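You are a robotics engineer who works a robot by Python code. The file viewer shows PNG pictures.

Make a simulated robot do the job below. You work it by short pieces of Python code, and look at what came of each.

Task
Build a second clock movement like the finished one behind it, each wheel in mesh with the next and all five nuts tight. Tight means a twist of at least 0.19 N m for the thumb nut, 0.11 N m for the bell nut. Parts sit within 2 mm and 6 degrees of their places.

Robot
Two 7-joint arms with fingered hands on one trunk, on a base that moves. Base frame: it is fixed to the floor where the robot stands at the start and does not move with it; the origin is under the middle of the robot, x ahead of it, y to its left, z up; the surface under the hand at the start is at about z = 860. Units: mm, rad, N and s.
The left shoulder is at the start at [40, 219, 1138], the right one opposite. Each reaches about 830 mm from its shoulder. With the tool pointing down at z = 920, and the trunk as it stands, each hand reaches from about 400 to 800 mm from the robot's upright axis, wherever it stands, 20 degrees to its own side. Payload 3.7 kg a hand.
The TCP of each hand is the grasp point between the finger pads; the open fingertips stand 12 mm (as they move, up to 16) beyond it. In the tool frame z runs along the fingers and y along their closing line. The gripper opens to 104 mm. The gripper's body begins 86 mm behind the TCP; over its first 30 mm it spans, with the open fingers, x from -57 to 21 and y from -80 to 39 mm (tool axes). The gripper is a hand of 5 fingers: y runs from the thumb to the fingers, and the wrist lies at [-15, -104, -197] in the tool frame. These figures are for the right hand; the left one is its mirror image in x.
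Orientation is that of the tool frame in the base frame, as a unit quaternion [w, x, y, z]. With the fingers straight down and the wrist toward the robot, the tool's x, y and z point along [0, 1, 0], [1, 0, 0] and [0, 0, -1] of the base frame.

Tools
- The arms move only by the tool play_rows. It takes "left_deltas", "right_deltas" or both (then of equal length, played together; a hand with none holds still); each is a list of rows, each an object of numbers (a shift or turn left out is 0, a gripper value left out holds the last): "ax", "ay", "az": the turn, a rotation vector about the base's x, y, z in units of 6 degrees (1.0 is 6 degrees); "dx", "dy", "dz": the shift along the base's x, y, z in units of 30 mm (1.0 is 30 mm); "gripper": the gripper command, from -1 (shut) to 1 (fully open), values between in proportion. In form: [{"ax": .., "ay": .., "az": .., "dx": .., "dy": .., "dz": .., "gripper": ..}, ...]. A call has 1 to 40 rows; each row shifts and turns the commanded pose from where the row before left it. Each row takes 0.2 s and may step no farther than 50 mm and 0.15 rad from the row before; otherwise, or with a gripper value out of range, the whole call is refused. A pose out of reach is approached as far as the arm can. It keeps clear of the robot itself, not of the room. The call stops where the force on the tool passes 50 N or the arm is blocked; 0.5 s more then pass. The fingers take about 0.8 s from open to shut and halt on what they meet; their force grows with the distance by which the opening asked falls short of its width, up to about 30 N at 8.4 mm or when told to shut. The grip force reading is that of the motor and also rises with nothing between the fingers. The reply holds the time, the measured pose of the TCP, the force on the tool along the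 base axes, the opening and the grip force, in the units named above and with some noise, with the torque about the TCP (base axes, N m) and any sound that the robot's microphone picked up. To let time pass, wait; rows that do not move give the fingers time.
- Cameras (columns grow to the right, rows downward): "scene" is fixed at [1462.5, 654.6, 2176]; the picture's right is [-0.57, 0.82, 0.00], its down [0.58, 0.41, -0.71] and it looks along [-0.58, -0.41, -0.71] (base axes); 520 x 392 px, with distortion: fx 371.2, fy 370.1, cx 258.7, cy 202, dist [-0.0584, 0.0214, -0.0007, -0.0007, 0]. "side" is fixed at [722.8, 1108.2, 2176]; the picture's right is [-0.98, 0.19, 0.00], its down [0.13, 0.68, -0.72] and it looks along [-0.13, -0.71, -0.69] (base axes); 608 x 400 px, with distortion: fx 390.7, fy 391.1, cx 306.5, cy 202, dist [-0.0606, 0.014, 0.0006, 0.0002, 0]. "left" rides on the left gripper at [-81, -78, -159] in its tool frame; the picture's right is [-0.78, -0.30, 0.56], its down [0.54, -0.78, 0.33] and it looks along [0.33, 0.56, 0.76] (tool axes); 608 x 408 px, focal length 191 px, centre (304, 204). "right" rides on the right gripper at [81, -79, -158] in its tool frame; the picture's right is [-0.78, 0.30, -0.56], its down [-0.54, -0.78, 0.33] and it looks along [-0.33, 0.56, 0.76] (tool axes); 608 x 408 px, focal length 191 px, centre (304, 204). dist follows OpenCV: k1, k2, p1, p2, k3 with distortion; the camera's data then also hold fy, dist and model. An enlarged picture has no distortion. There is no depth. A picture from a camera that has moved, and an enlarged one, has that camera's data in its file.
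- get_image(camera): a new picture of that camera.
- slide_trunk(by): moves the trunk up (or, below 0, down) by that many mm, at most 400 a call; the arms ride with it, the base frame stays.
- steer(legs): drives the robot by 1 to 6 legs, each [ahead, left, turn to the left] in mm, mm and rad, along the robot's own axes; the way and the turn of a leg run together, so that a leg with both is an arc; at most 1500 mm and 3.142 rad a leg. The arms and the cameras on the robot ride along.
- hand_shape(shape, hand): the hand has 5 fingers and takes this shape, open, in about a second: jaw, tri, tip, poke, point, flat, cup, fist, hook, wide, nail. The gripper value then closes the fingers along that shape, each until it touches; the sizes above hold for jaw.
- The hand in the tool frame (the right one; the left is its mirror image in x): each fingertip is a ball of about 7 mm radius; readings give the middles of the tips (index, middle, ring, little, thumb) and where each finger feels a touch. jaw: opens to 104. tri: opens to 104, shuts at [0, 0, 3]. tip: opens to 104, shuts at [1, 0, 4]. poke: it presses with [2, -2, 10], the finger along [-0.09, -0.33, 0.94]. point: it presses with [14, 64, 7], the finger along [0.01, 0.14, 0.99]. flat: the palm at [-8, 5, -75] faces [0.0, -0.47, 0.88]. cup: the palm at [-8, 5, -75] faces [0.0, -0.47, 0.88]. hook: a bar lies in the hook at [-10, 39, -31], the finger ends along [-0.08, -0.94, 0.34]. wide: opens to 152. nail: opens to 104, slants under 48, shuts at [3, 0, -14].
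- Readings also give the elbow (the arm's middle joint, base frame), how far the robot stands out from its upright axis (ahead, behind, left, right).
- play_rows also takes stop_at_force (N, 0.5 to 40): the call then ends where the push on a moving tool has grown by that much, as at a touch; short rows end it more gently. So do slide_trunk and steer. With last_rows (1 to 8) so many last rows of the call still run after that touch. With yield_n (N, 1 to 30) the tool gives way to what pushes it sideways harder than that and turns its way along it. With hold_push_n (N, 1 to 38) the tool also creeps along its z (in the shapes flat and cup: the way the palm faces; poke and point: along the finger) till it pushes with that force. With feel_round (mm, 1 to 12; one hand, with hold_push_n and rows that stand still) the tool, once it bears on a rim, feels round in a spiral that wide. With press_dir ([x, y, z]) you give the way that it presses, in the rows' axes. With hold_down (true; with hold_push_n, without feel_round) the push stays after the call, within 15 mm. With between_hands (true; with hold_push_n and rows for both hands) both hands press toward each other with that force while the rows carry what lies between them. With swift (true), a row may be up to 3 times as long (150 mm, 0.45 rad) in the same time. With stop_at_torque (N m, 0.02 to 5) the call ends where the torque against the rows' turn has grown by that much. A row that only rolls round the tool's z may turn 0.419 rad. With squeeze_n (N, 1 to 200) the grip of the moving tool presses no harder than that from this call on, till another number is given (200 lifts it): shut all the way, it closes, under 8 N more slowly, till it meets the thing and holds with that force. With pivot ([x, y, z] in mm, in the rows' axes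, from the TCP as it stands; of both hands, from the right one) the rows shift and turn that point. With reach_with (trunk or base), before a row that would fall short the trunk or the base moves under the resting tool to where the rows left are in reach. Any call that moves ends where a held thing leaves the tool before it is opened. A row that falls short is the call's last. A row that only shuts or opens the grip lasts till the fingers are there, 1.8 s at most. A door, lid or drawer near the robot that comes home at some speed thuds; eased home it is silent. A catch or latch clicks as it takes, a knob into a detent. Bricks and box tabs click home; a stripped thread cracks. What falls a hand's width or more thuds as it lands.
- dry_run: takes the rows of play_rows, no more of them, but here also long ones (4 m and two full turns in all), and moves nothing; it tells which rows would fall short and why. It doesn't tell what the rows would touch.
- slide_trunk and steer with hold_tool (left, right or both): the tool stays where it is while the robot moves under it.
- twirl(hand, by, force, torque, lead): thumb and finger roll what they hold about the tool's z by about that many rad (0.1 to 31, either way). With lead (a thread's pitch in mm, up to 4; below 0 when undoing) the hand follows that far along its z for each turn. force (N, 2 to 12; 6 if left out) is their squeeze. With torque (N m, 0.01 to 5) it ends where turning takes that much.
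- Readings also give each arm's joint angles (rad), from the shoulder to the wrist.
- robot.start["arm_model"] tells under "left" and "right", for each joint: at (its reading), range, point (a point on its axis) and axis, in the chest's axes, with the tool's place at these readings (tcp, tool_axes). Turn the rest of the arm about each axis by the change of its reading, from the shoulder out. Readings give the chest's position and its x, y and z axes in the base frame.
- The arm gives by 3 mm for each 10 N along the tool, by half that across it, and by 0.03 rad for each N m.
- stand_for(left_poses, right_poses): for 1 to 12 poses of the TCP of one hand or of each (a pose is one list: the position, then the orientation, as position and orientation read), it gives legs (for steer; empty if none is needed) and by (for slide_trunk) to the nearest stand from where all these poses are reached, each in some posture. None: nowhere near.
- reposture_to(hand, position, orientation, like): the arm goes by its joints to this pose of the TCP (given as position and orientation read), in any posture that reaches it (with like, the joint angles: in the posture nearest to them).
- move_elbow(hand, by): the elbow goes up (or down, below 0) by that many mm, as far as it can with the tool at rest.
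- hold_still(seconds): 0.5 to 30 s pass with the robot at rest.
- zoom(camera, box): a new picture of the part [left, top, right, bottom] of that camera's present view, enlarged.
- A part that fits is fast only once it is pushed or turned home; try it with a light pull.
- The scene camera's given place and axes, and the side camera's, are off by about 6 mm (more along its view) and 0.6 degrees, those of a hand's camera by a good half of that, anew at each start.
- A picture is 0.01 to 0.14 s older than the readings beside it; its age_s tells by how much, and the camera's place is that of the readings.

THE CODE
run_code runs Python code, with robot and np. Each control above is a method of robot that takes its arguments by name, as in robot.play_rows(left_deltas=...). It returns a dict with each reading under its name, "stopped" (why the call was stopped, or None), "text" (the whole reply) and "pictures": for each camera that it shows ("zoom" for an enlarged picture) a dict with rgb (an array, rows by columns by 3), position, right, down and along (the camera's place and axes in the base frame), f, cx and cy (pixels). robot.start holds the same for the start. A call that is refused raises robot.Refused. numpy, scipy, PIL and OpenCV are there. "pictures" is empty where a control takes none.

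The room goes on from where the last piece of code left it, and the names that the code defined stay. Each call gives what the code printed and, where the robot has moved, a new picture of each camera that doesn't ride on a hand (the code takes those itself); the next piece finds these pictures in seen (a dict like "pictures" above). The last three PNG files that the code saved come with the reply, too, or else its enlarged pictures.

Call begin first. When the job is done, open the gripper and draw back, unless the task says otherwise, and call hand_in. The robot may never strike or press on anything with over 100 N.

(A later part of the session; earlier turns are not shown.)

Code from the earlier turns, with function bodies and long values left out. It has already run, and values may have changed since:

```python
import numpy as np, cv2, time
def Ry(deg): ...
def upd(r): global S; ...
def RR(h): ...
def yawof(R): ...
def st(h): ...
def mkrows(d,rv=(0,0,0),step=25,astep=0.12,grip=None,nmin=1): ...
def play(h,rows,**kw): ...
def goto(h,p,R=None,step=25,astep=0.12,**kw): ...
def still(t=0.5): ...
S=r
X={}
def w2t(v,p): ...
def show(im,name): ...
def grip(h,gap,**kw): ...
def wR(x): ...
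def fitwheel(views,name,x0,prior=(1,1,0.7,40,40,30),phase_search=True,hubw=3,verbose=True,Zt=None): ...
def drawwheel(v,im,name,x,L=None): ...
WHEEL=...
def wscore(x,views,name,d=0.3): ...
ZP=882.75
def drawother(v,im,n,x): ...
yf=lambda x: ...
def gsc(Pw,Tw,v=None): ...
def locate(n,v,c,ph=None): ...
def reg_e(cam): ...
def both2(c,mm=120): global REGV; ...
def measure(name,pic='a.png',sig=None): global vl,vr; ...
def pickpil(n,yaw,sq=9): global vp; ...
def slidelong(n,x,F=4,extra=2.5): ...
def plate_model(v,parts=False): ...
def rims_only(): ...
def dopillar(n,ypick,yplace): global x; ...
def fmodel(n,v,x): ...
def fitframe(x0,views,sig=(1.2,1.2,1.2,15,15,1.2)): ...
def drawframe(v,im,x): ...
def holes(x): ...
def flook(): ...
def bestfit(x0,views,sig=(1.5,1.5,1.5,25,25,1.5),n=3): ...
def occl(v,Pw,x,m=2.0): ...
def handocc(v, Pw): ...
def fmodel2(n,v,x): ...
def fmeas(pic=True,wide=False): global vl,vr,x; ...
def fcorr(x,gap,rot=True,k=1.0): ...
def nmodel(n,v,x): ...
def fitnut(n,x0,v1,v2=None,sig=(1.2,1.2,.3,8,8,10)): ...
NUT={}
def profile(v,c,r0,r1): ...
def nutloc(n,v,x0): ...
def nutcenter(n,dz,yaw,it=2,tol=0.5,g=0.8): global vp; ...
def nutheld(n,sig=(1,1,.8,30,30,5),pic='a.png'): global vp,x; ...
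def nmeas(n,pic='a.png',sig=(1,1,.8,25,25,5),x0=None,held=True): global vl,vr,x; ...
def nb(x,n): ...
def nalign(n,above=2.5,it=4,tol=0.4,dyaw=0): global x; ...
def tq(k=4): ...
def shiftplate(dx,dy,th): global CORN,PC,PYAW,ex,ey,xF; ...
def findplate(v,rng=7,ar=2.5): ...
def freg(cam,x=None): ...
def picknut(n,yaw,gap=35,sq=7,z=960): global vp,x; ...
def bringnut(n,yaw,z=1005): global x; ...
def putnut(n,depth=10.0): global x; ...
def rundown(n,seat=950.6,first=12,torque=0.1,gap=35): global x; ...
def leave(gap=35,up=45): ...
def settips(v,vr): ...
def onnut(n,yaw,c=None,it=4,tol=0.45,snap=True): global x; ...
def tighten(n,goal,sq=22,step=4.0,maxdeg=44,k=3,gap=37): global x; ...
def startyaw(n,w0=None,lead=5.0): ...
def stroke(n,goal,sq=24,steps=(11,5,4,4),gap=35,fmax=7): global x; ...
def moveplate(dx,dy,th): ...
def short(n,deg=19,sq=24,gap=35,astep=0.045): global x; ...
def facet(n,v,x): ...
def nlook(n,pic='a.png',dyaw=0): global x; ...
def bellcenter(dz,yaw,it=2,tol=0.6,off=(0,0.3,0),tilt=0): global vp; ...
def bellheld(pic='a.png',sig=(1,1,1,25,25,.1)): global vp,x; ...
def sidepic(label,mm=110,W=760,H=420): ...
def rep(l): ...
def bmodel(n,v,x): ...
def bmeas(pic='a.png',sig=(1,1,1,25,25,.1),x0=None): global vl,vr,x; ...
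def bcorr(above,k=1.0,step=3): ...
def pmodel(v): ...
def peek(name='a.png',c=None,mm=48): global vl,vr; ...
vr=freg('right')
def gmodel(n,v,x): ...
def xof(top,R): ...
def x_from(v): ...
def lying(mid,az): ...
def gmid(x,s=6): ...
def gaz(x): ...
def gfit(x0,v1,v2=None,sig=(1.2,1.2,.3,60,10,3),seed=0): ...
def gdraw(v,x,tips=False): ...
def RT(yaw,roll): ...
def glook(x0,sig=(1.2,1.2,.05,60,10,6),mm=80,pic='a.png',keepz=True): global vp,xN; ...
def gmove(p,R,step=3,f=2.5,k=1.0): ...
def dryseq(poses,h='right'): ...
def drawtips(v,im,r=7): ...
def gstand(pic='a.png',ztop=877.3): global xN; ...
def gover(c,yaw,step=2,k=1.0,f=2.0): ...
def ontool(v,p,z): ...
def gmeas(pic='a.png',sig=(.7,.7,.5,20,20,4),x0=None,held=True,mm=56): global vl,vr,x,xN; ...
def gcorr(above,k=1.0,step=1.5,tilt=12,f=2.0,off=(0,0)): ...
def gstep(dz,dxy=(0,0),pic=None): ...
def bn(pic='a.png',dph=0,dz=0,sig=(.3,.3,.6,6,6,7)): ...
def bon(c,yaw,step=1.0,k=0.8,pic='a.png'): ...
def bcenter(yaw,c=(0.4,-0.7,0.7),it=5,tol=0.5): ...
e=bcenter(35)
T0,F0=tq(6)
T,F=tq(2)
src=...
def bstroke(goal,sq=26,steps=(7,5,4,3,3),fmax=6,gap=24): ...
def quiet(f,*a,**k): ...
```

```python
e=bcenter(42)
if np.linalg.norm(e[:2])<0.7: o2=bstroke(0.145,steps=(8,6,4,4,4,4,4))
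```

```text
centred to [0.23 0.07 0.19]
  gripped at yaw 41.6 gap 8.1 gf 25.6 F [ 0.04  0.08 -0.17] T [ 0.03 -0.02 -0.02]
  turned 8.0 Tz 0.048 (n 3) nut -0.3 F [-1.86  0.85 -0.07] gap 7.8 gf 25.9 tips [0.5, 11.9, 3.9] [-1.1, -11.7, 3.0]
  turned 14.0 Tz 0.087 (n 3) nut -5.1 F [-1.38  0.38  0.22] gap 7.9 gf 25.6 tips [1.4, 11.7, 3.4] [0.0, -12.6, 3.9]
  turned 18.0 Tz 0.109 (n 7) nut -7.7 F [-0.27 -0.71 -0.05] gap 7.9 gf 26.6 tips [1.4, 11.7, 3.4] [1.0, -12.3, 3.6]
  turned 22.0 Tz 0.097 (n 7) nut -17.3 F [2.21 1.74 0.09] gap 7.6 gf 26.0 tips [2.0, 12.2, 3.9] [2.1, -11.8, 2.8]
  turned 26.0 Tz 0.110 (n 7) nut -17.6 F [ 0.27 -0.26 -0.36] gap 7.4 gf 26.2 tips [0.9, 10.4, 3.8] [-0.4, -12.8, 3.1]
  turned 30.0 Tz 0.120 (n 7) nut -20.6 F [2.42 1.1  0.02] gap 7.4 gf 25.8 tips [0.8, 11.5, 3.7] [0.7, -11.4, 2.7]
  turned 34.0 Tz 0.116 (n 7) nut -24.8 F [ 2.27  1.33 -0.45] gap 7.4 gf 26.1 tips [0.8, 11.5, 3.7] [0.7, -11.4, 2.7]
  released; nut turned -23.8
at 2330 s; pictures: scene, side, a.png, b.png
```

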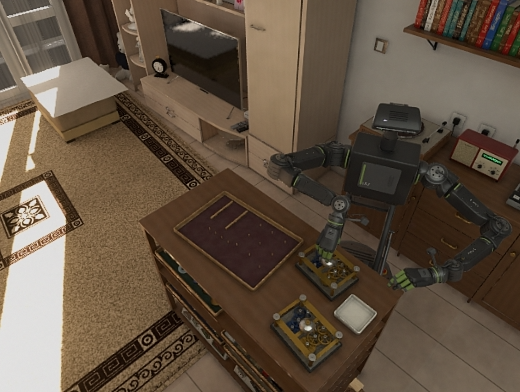

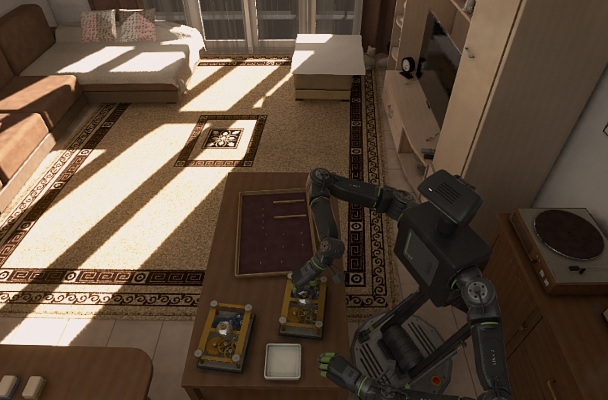

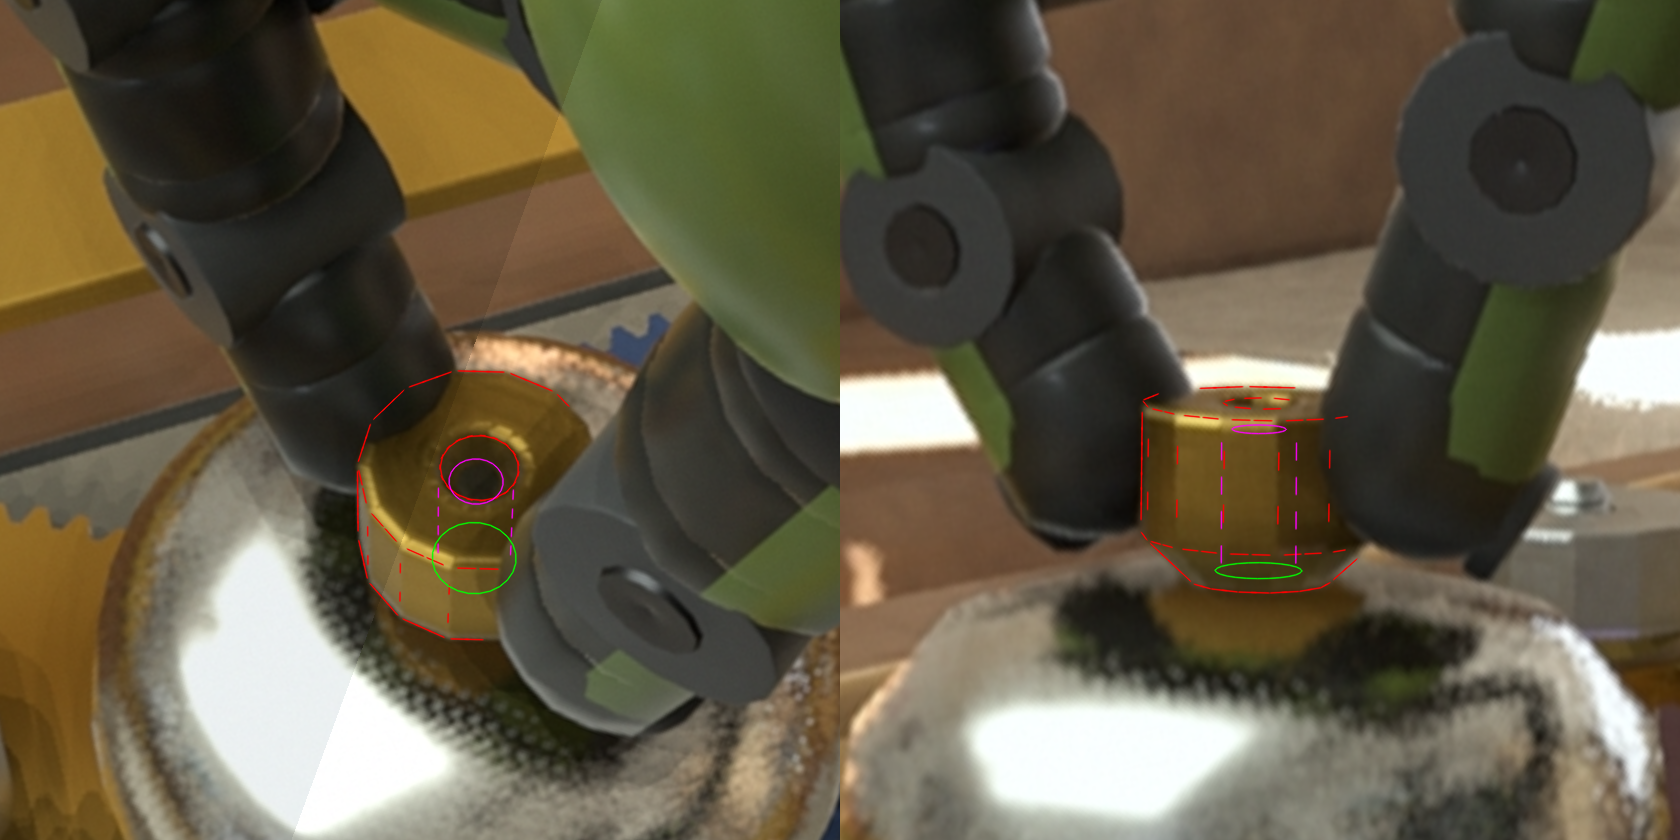

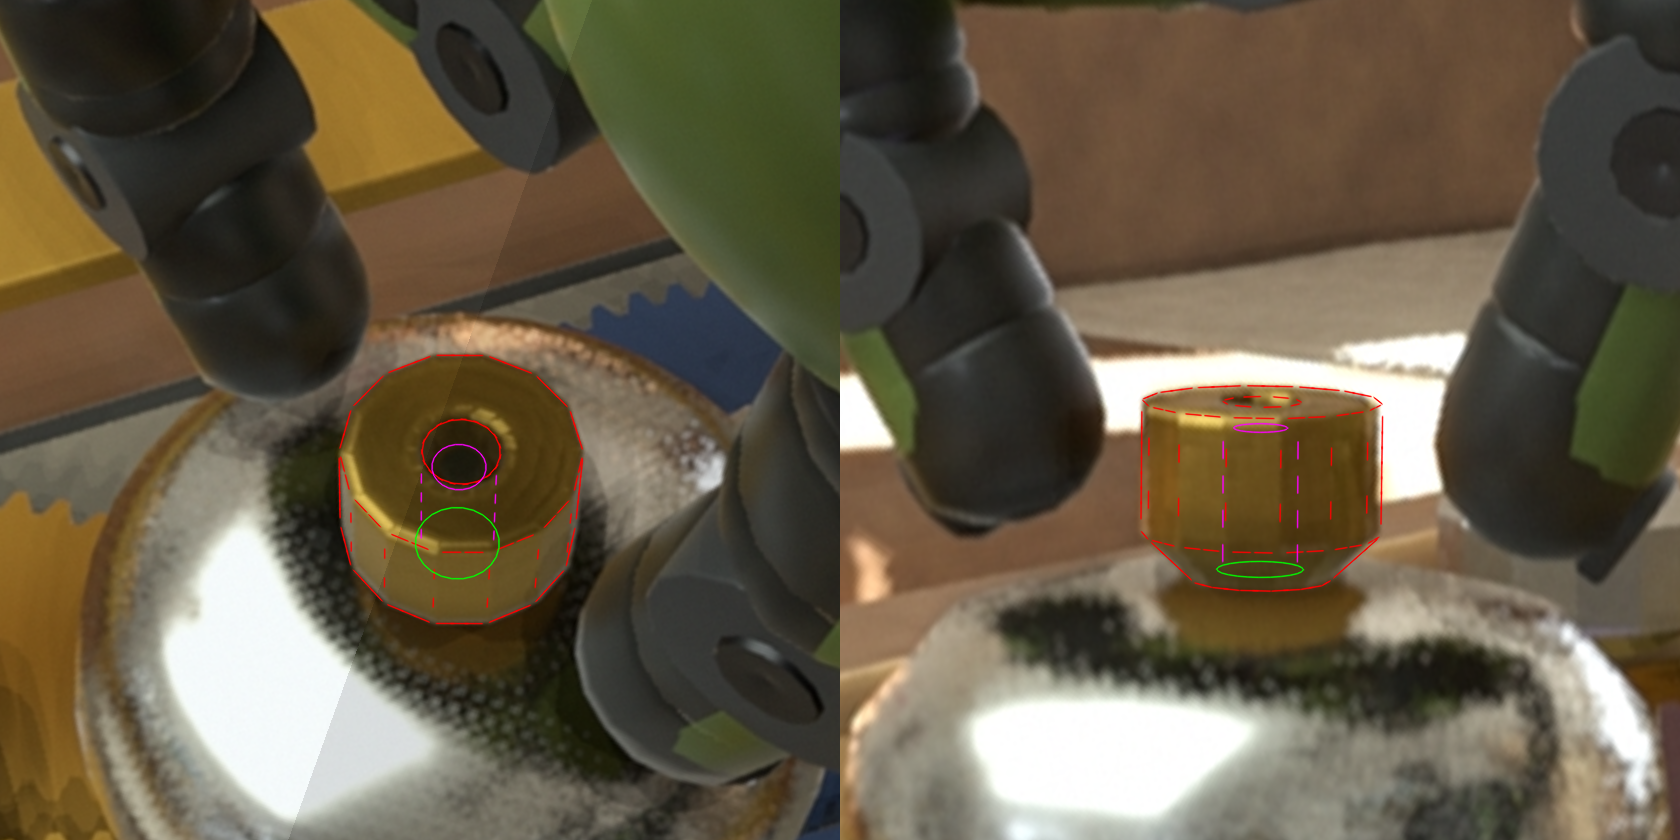

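```python
e=bcenter(42)
if np.linalg.norm(e[:2])<0.7: o3=bstroke(0.15,steps=(9,6,4,4,4,4,4))
T0,F0=tq(8);print('zero',T0,F0)
```

```text
centred to [ 0.23 -0.82  0.48]
zero [ 0.01  0.   -0.  ] [ 0.05 -0.11  0.08]
at 2343 s; pictures: scene, side, 16284_zoom.png, 16285_zoom.png, 16287_zoom.png
```

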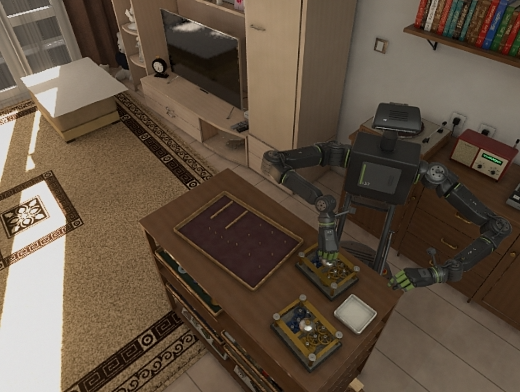

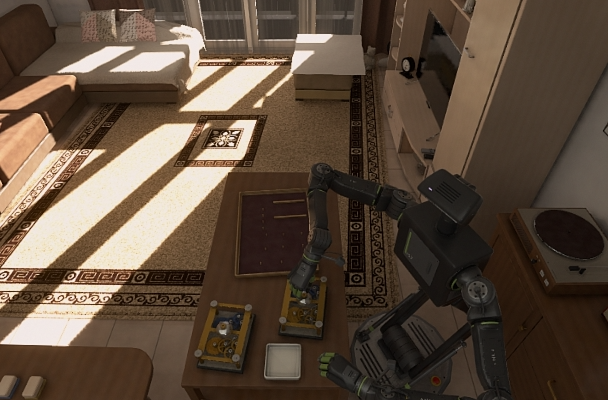

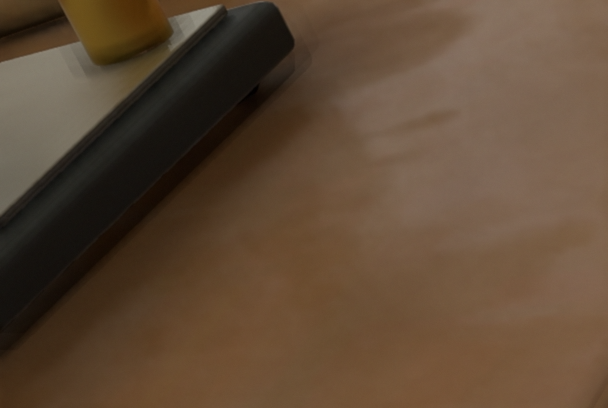

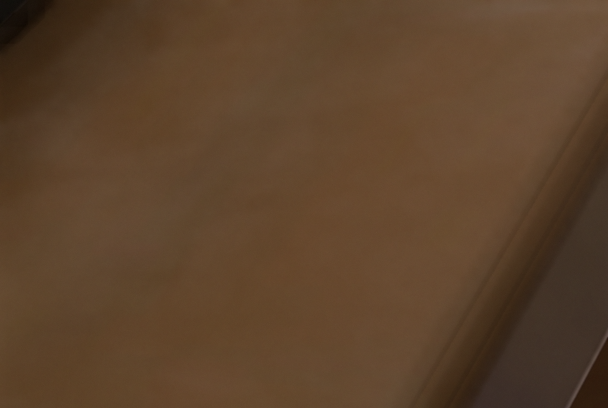

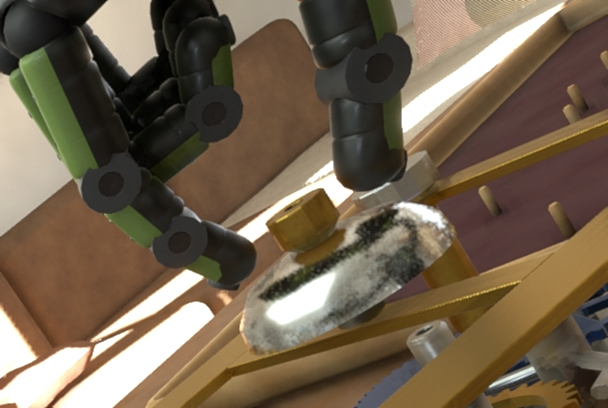

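```python
bn(None);e=bcenter(42,it=6)
if np.linalg.norm(e[:2])<0.7: o3=bstroke(0.15,steps=(9,6,4,4,4,4,4))
else: bn()
```

```text
bottom-stud [ -0.34  -0.05 -10.29] tilt [7.93 5.42] ph -89.4 top 976.31 sc 1.59 in tool [ 0.64 -1.51  1.17] F [0.03, -0.17, 0.16] gap 24.1 gf 0.0
  centred to [ 0.06 -0.03  0.54]
  gripped at yaw 41.7 gap 7.1 gf 25.9 F [ 1.68  0.33 -0.01] T [ 0.02 -0.06 -0.03]
  turned 9.0 Tz 0.017 (n 3) nut -1.2 F [2.14 2.12 0.19] gap 7.0 gf 26.1 tips [1.1, 11.0, 4.0] [-1.4, -12.0, 1.7]
  turned 15.0 Tz 0.086 (n 3) nut -1.7 F [2.13 2.14 0.22] gap 7.0 gf 26.1 tips [1.1, 11.0, 4.0] [-2.2, -12.2, 1.9]
  turned 19.0 Tz 0.124 (n 7) nut -5.8 F [ 5.97  4.22 -0.58] gap 6.7 gf 26.0 tips [2.5, 6.0, 3.0] [13.1, 10.7, -6.8]
STOPPED: stopped in row 1 (right hand): the held thing left the tool; the commanded pose is now the measured one
  >> stopped in row 1 (right hand): the held thing left the tool; the commanded pose is now the measured one
  turned 23.0 Tz 0.003 (n 2) nut -5.8 F [ 9.56  6.   -2.28] gap 1.5 gf 26.2 tips [2.1, 3.5, 3.0] [12.0, 9.8, -5.3]
  ABORT
at 2357 s; pictures: scene, side, a.png
```

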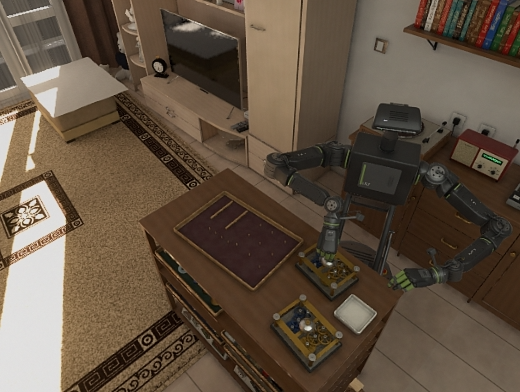

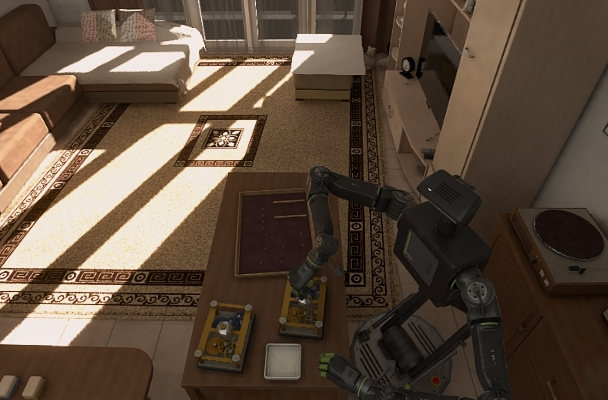

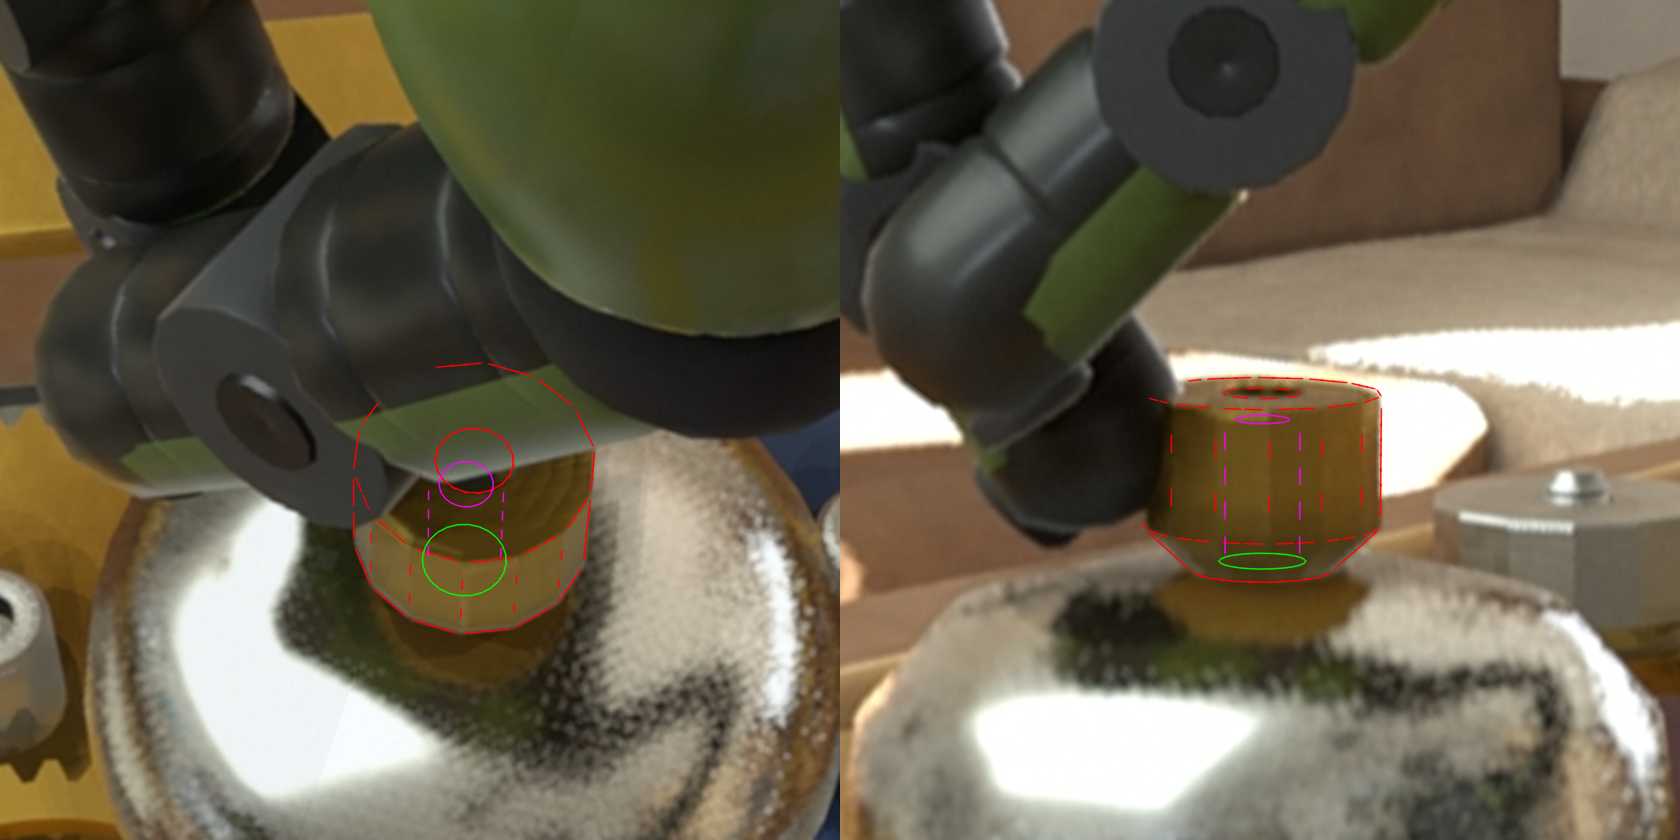

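```python
upd(robot.play_rows(right_deltas=mkrows([0.85*3.5,0.53*3.5,0.5],step=0.6),squeeze_n=3));still();st('right');print(S['right_fingertips'],S.get('right_touch'))
if np.linalg.norm(S['right_mean force'])<5:
    play('right',mkrows([2,1.2,16],step=1.5)+mkrows([0,0,14],step=4),stop_at_force=6);still();grip('right',26);still();st('right')
    v=freg('right');print(v['e'],findplate(v));w=freg('left');print(w['e'],findplate(w))
    bn()
else: peek()
```

```text
right p [597.  358.5 979.1] yaw 22.8 zaxis [0.01, 0.008, -1.0] F [1.81, 3.54, 1.11] T [-0.01, 0.02, 0.0] gap 0.9 gf 3.2 t 2358.9
[[1.2, 7.2, 4.1], [-8.3, -3.1, -48.6], [-24.7, -7.9, -56.6], [-36.4, -7.4, -61.3], [9.3, 3.6, -0.6]] None
right p [ 599.7  358.3 1008.7] yaw 22.8 zaxis [0.009, 0.006, -1.0] F [0.49, -0.07, 0.16] T [-0.01, 0.02, 0.0] gap 25.4 gf 0.0 t 2365.0
[-0.44  0.99  1.55 -0.49  0.02 -0.11] (array([ 0.05, -0.01, -0.04]), np.float32(0.7567872))
[-0.05  1.8   1.1  -2.11  0.05  0.31] (array([-0.14,  0.02,  0.05]), np.float32(0.664835))
  bottom-stud [ -0.21   0.03 -10.27] tilt [18.52  2.66] ph -94.4 top 976.33 sc 1.59 in tool [ -0.36 -11.07  32.56] F [0.49, -0.07, 0.16] gap 25.4 gf 0.0
at 2365 s; pictures: scene, side, a.png
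```

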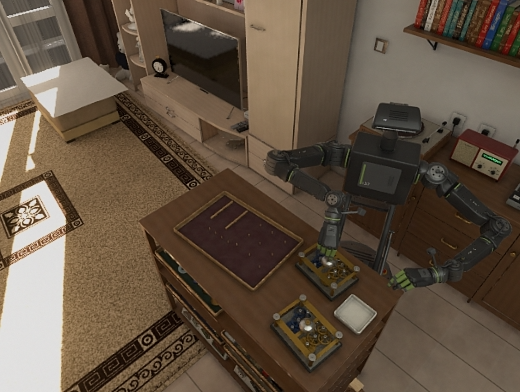

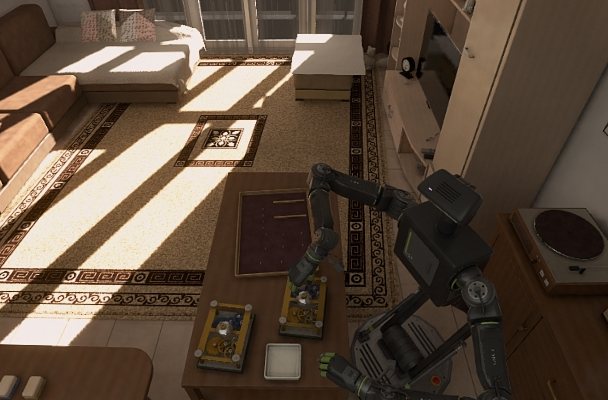

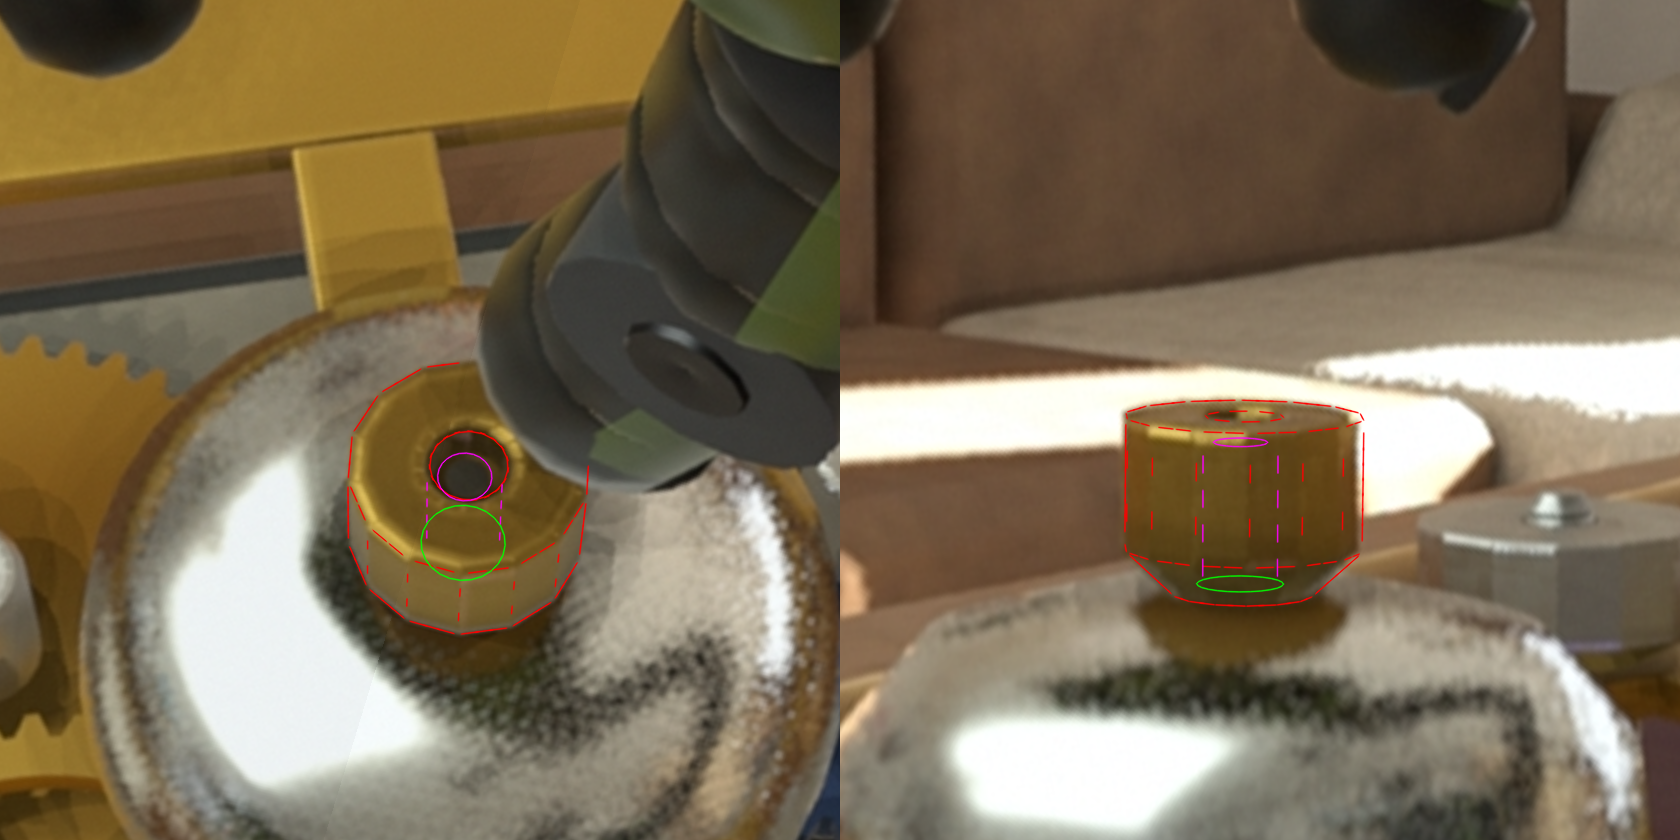

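```python
src='''
def bcenter(yaw,c=(0.4,-0.7,-0.3),it=8,tol=0.5,ztol=0.5):
    for i in range(it):
        e=w2t(vr,NUT['bellnut'][:3])-c
        if np.linalg.norm(e[:2])<tol and abs(e[2])<ztol and abs(yawof(vr['Rt'])-yaw)<1.5: break
        quiet(bon,c,yaw,step=.6,k=0.55,pic=None)
    e=w2t(vr,NUT['bellnut'][:3])-c;print('  centred to',e,S.get('right_touch'),S['right_mean force']);return e
def bstroke(goal,sq=23,steps=(10,5,4,3,3),fmax=5.5,gap=24,maxnut=13):
    nb_='bellnut';a0=NUT[nb_][5];piv=NUT[nb_][:3]-vr['pt'];y0=yawof(RR('right'))
    grip('right',0,squeeze_n=sq);T,F=tq(1);g0=S['right_finger_gap'];ft=S['right_fingertips'];print('  gripped at yaw %.1f gap'%y0,g0,'gf',S['right_finger_force'],'F',F,ft[0],ft[4],S.get('right_touch'));done=0;best=0;out=[]
    def isbad(F):
        tc=S.get('right_touch');ft=S['right_fingertips']
        return np.linalg.norm(F[:2])>fmax or S['right_finger_gap']<5.8 or not tc or tc[0] is None or tc[4] is None or ft[4][2]<0.8 or abs(ft[4][0])>4
    for s in steps:
        r=play('right',mkrows([0,0,0],[0,0,-np.radians(s)],astep=0.022),pivot=[float(piv[0]),float(piv[1]),0.0],stop_at_force=fmax);done+=s;Ts=[r['right_ft_torque'][2]]
        bad=bool(r['stopped']);F=np.array(r['right_ft_force']);i=0
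        while not bad and (i<1 or (i<6 and np.mean(Ts)>goal-0.035)):
            T,F=tq(1);bad=isbad(F);i+=1
            if not bad: Ts.append(T[2])
        if not bad: quiet(bn,'a.png',dph=-s*0.4,sig=(.2,.2,.2,4,4,4));piv=NUT[nb_][:3]-vr['pt']
        Tz=np.mean(Ts)-(piv[0]*F[1]-piv[1]*F[0])/1000;ft=S['right_fingertips']
        print('  turned %.1f Tz %.3f'%(done,Tz),Ts,'nut %.1f'%(NUT[nb_][5]-a0),'F',F,'gap',S['right_finger_gap'],'gf',S['right_finger_force'],'tips',ft[0],ft[4],S.get('right_touch'));out.append((done,round(Tz,3),round(NUT[nb_][5]-a0,1)))
        if bad: print('  ABORT');break
        if Tz>=goal or a0-NUT[nb_][5]>maxnut: break
    if S['right_fingertips'][4][1]>-8: return out
    grip('right',gap);still();quiet(bn,'b.png',sig=(.2,.2,.2,4,4,3));print('  released; nut turned %.1f'%(NUT[nb_][5]-a0));return out
'''
open('lib42.py','w').write(src);exec(src)
grip('right',23);bon((0.4,-0.7,18),40,step=3,pic=None);bon((0.4,-0.7,3),40,step=2,pic=None)
e=bcenter(40)
if np.linalg.norm(e[:2])<0.7 and abs(e[2])<0.7: o4=bstroke(0.145)
else: bn()
```

```text
move [ -8.9   -4.25 -14.67] [ -5.67   7.83 298.19]
  bottom-stud [ -0.22  -0.11 -10.31] tilt [18.62  9.47] ph -94.5 top 976.29 sc 1.62 in tool [ 0.7  -1.21 18.73] F [0.2, -0.09, 0.24] gap 24.4 gf 0.0
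  move [ -0.46   0.13 -15.73] [0. 0. 0.]
  bottom-stud [ -0.23  -0.1  -10.34] tilt [11.08  8.79] ph -94.0 top 976.26 sc 1.68 in tool [ 0.42 -0.59  2.02] F [0.17, 0.11, -0.14] gap 24.4 gf 0.1
  centred to [-0.08 -0.33  0.36] None [-0.2, -0.4, 0.27]
  gripped at yaw 39.8 gap 12.2 gf 9.9 F [-0.26  1.35 -0.22] [0.6, 12.2, 3.4] [0.5, -14.2, 3.0] [[-0.3, 8.2, 3.4], None, None, None, [-1.3, -7.6, 3.4]]
  turned 10.0 Tz 0.010 [0.04, np.float64(-0.02)] nut -0.7 F [0.8  0.6  0.01] gap 12.1 gf 17.4 tips [0.6, 12.2, 3.4] [-0.3, -13.1, 1.5] [[1.4, 8.4, 4.4], None, None, None, [-0.3, -9.4, 3.2]]
  turned 15.0 Tz 0.055 [0.04, np.float64(0.07)] nut -0.8 F [1.17 0.88 0.01] gap 10.2 gf 22.9 tips [0.8, 11.2, 3.6] [-1.6, -12.7, 2.1] [[1.1, 7.6, 3.7], None, None, None, [0.4, -8.3, 2.5]]
  turned 19.0 Tz 0.101 [0.1, np.float64(0.1)] nut -0.6 F [ 1.08  1.95 -0.31] gap 9.5 gf 23.2 tips [0.9, 12.6, 3.9] [-0.8, -11.5, 2.1] [[1.1, 8.6, 3.9], None, None, None, [-0.6, -7.6, 2.0]]
  turned 22.0 Tz 0.178 [0.18, np.float64(0.17)] nut -0.6 F [0.54 3.08 0.11] gap 9.9 gf 23.3 tips [1.7, 11.2, 3.8] [4.2, -12.1, 1.8] [[-0.1, 8.1, 4.0], None, None, None, [1.6, -7.9, 1.5]]
  ABORT
  released; nut turned 0.4
at 2385 s; pictures: scene, side, a.png, b.png
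```

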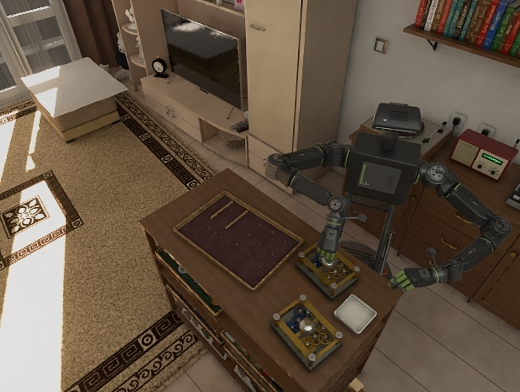

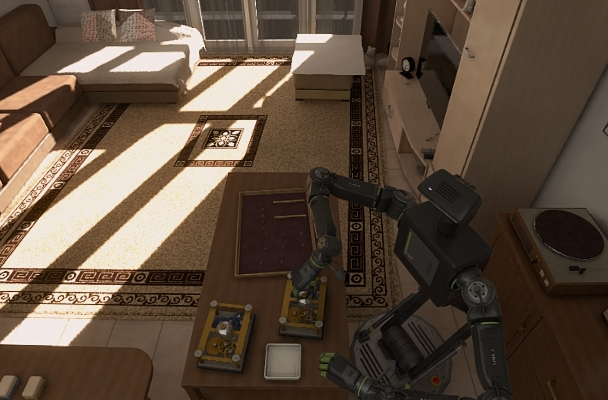

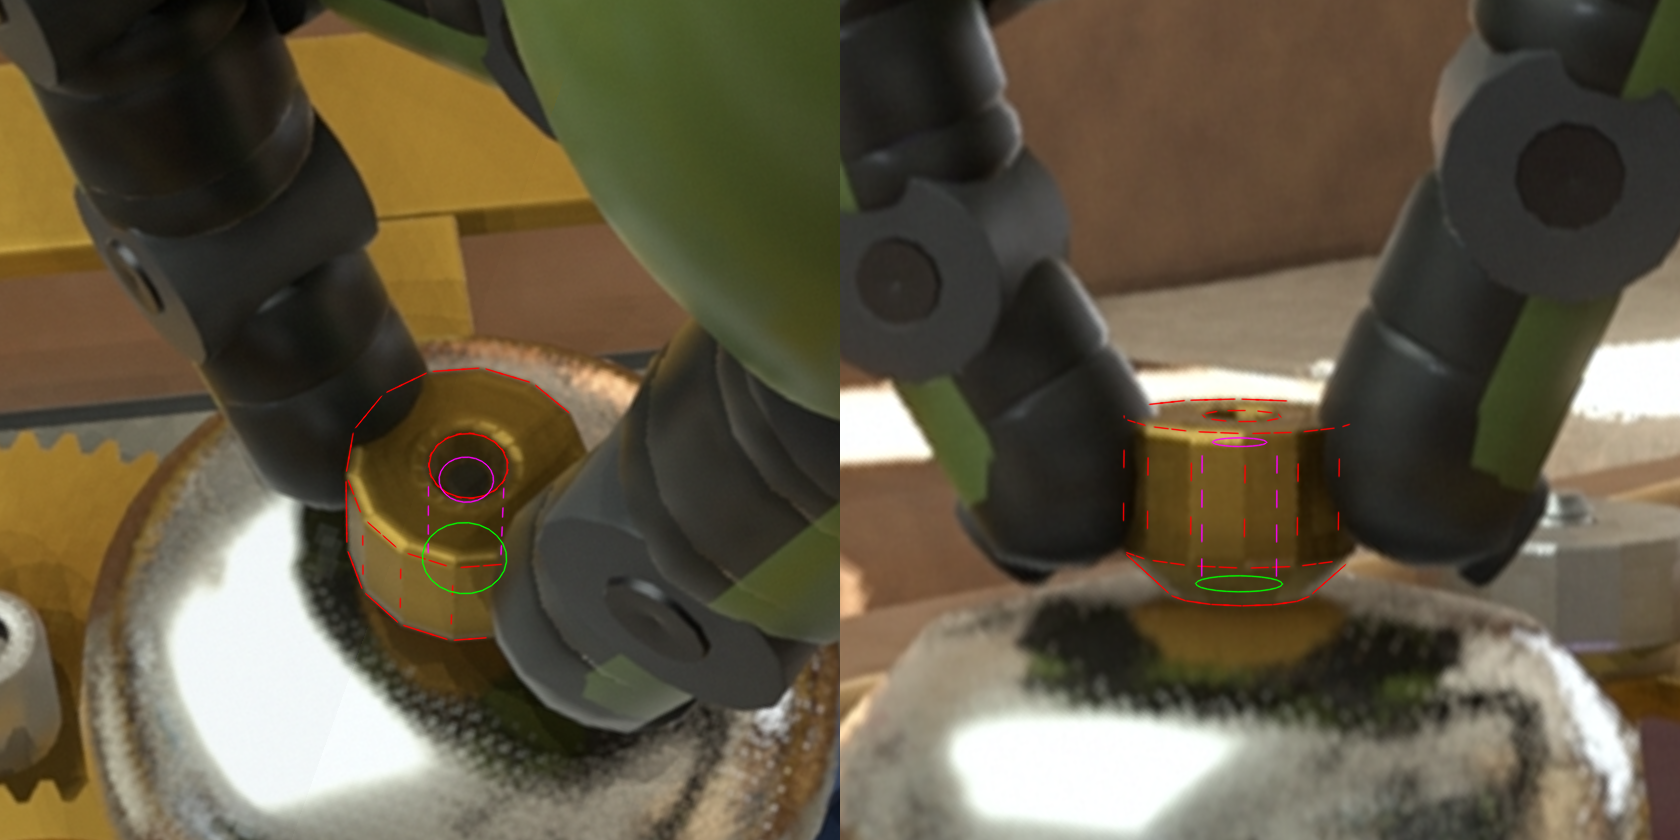

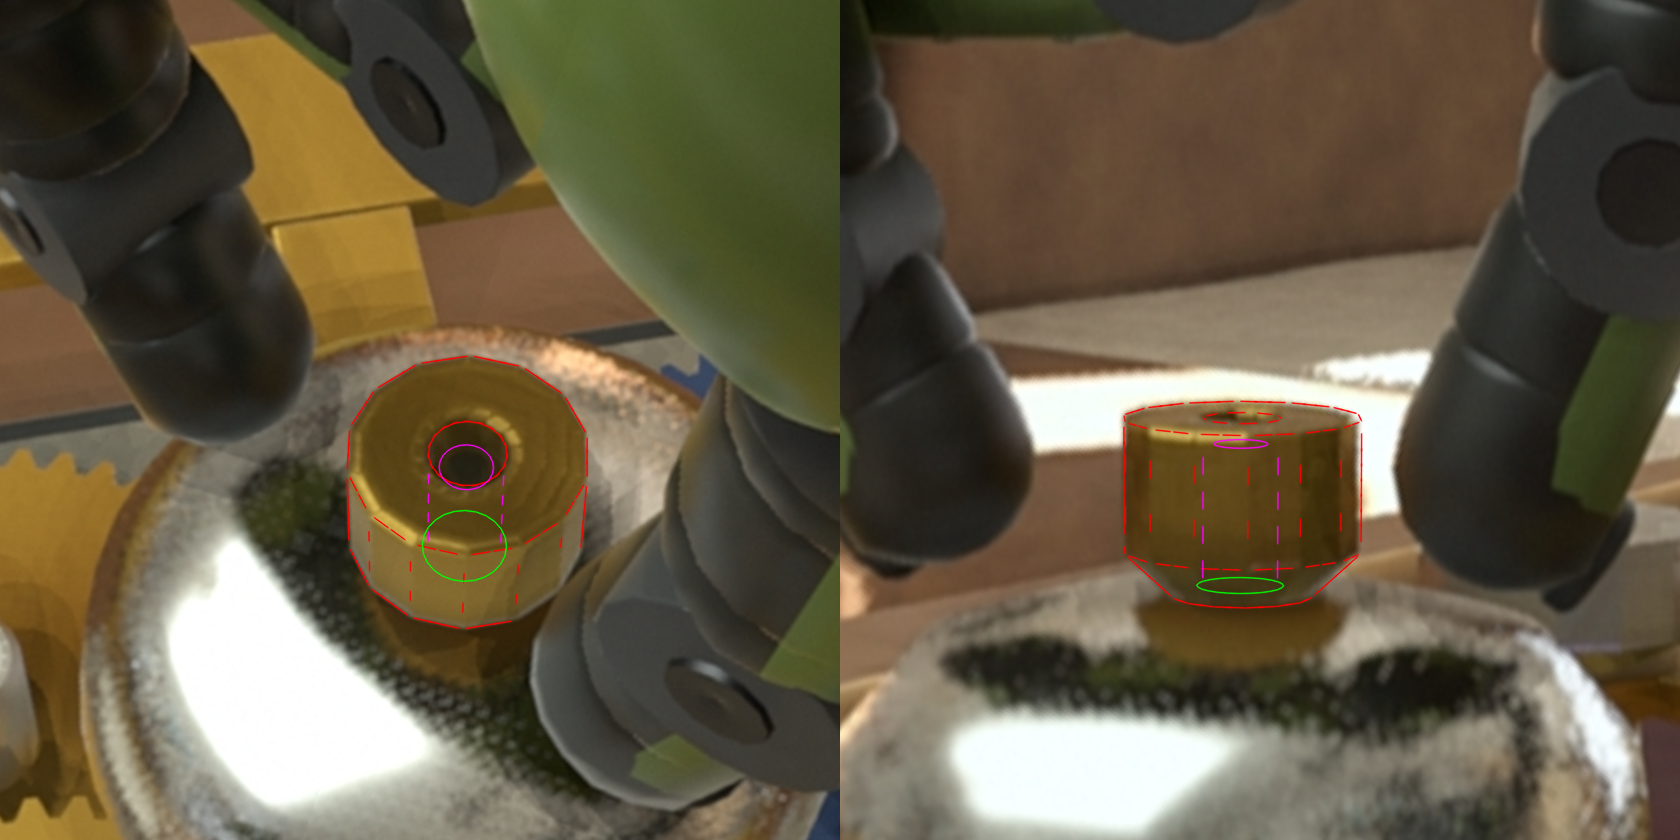

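```python
grip('right',30);play('right',mkrows([0,0,16],step=2)+mkrows([0,0,34],step=8),stop_at_force=4)
goto('right',[655,300,1035],Ry(10),step=12);still()
vr=freg('right');vl=freg('left');print(vr['e'],findplate(vr),vl['e'],findplate(vl))
im=vr['rgb'].copy()
for nme in WHEEL:
    pin=X[WHEEL[nme][1]];x0=np.r_[pin[:2],ZP+WHEEL[nme][2],0,0,0]
    xx=fitwheel([vr],nme,x0,verbose=False,prior=(1,1,.5,25,25,30));xx=fitwheel([vr,vl],nme,xx,phase_search=False,verbose=False)
    print(nme,'top-place',xx[:3]-x0[:3],'tilt',xx[3:5],'score %.2f'%wscore(xx,[vr,vl],nme));drawwheel(vr,im,nme,xx)
show(vr['rgb'],'a.png');show(im,'b.png');show(vl['rgb'],'c.png')
```

```text
[ 0.35  2.62 -0.05  0.79 -1.36  0.28] (array([ 0.04, -0.02, -0.06]), np.float32(0.7837879)) [ 0.01  1.85  1.58 -2.26  0.15  0.37] (array([-0.18,  0.06,  0.05]), np.float32(0.66024137))
brassB top-place [-0.07 -0.21  0.49] tilt [1.86 3.69] score 0.68
brass5 top-place [-0.09 -0.25 -0.27] tilt [5.14 0.42] score 0.43
brass4 top-place [-0.01 -0.15 -0.09] tilt [-2.23  2.24] score 0.92
esc top-place [-0.12 -0.19 -0.02] tilt [-1.81  2.28] score 0.77
blueB top-place [-0.31 -0.3  -0.23] tilt [-1.72  4.67] score 0.60
blue6 top-place [-0.05 -0.25 -0.3 ] tilt [4.01 0.35] score 0.40
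blue4 top-place [-0.12 -0.11 -0.08] tilt [2.39 1.57] score 0.90
at 2392 s; pictures: scene, side, a.png, b.png, c.png
```

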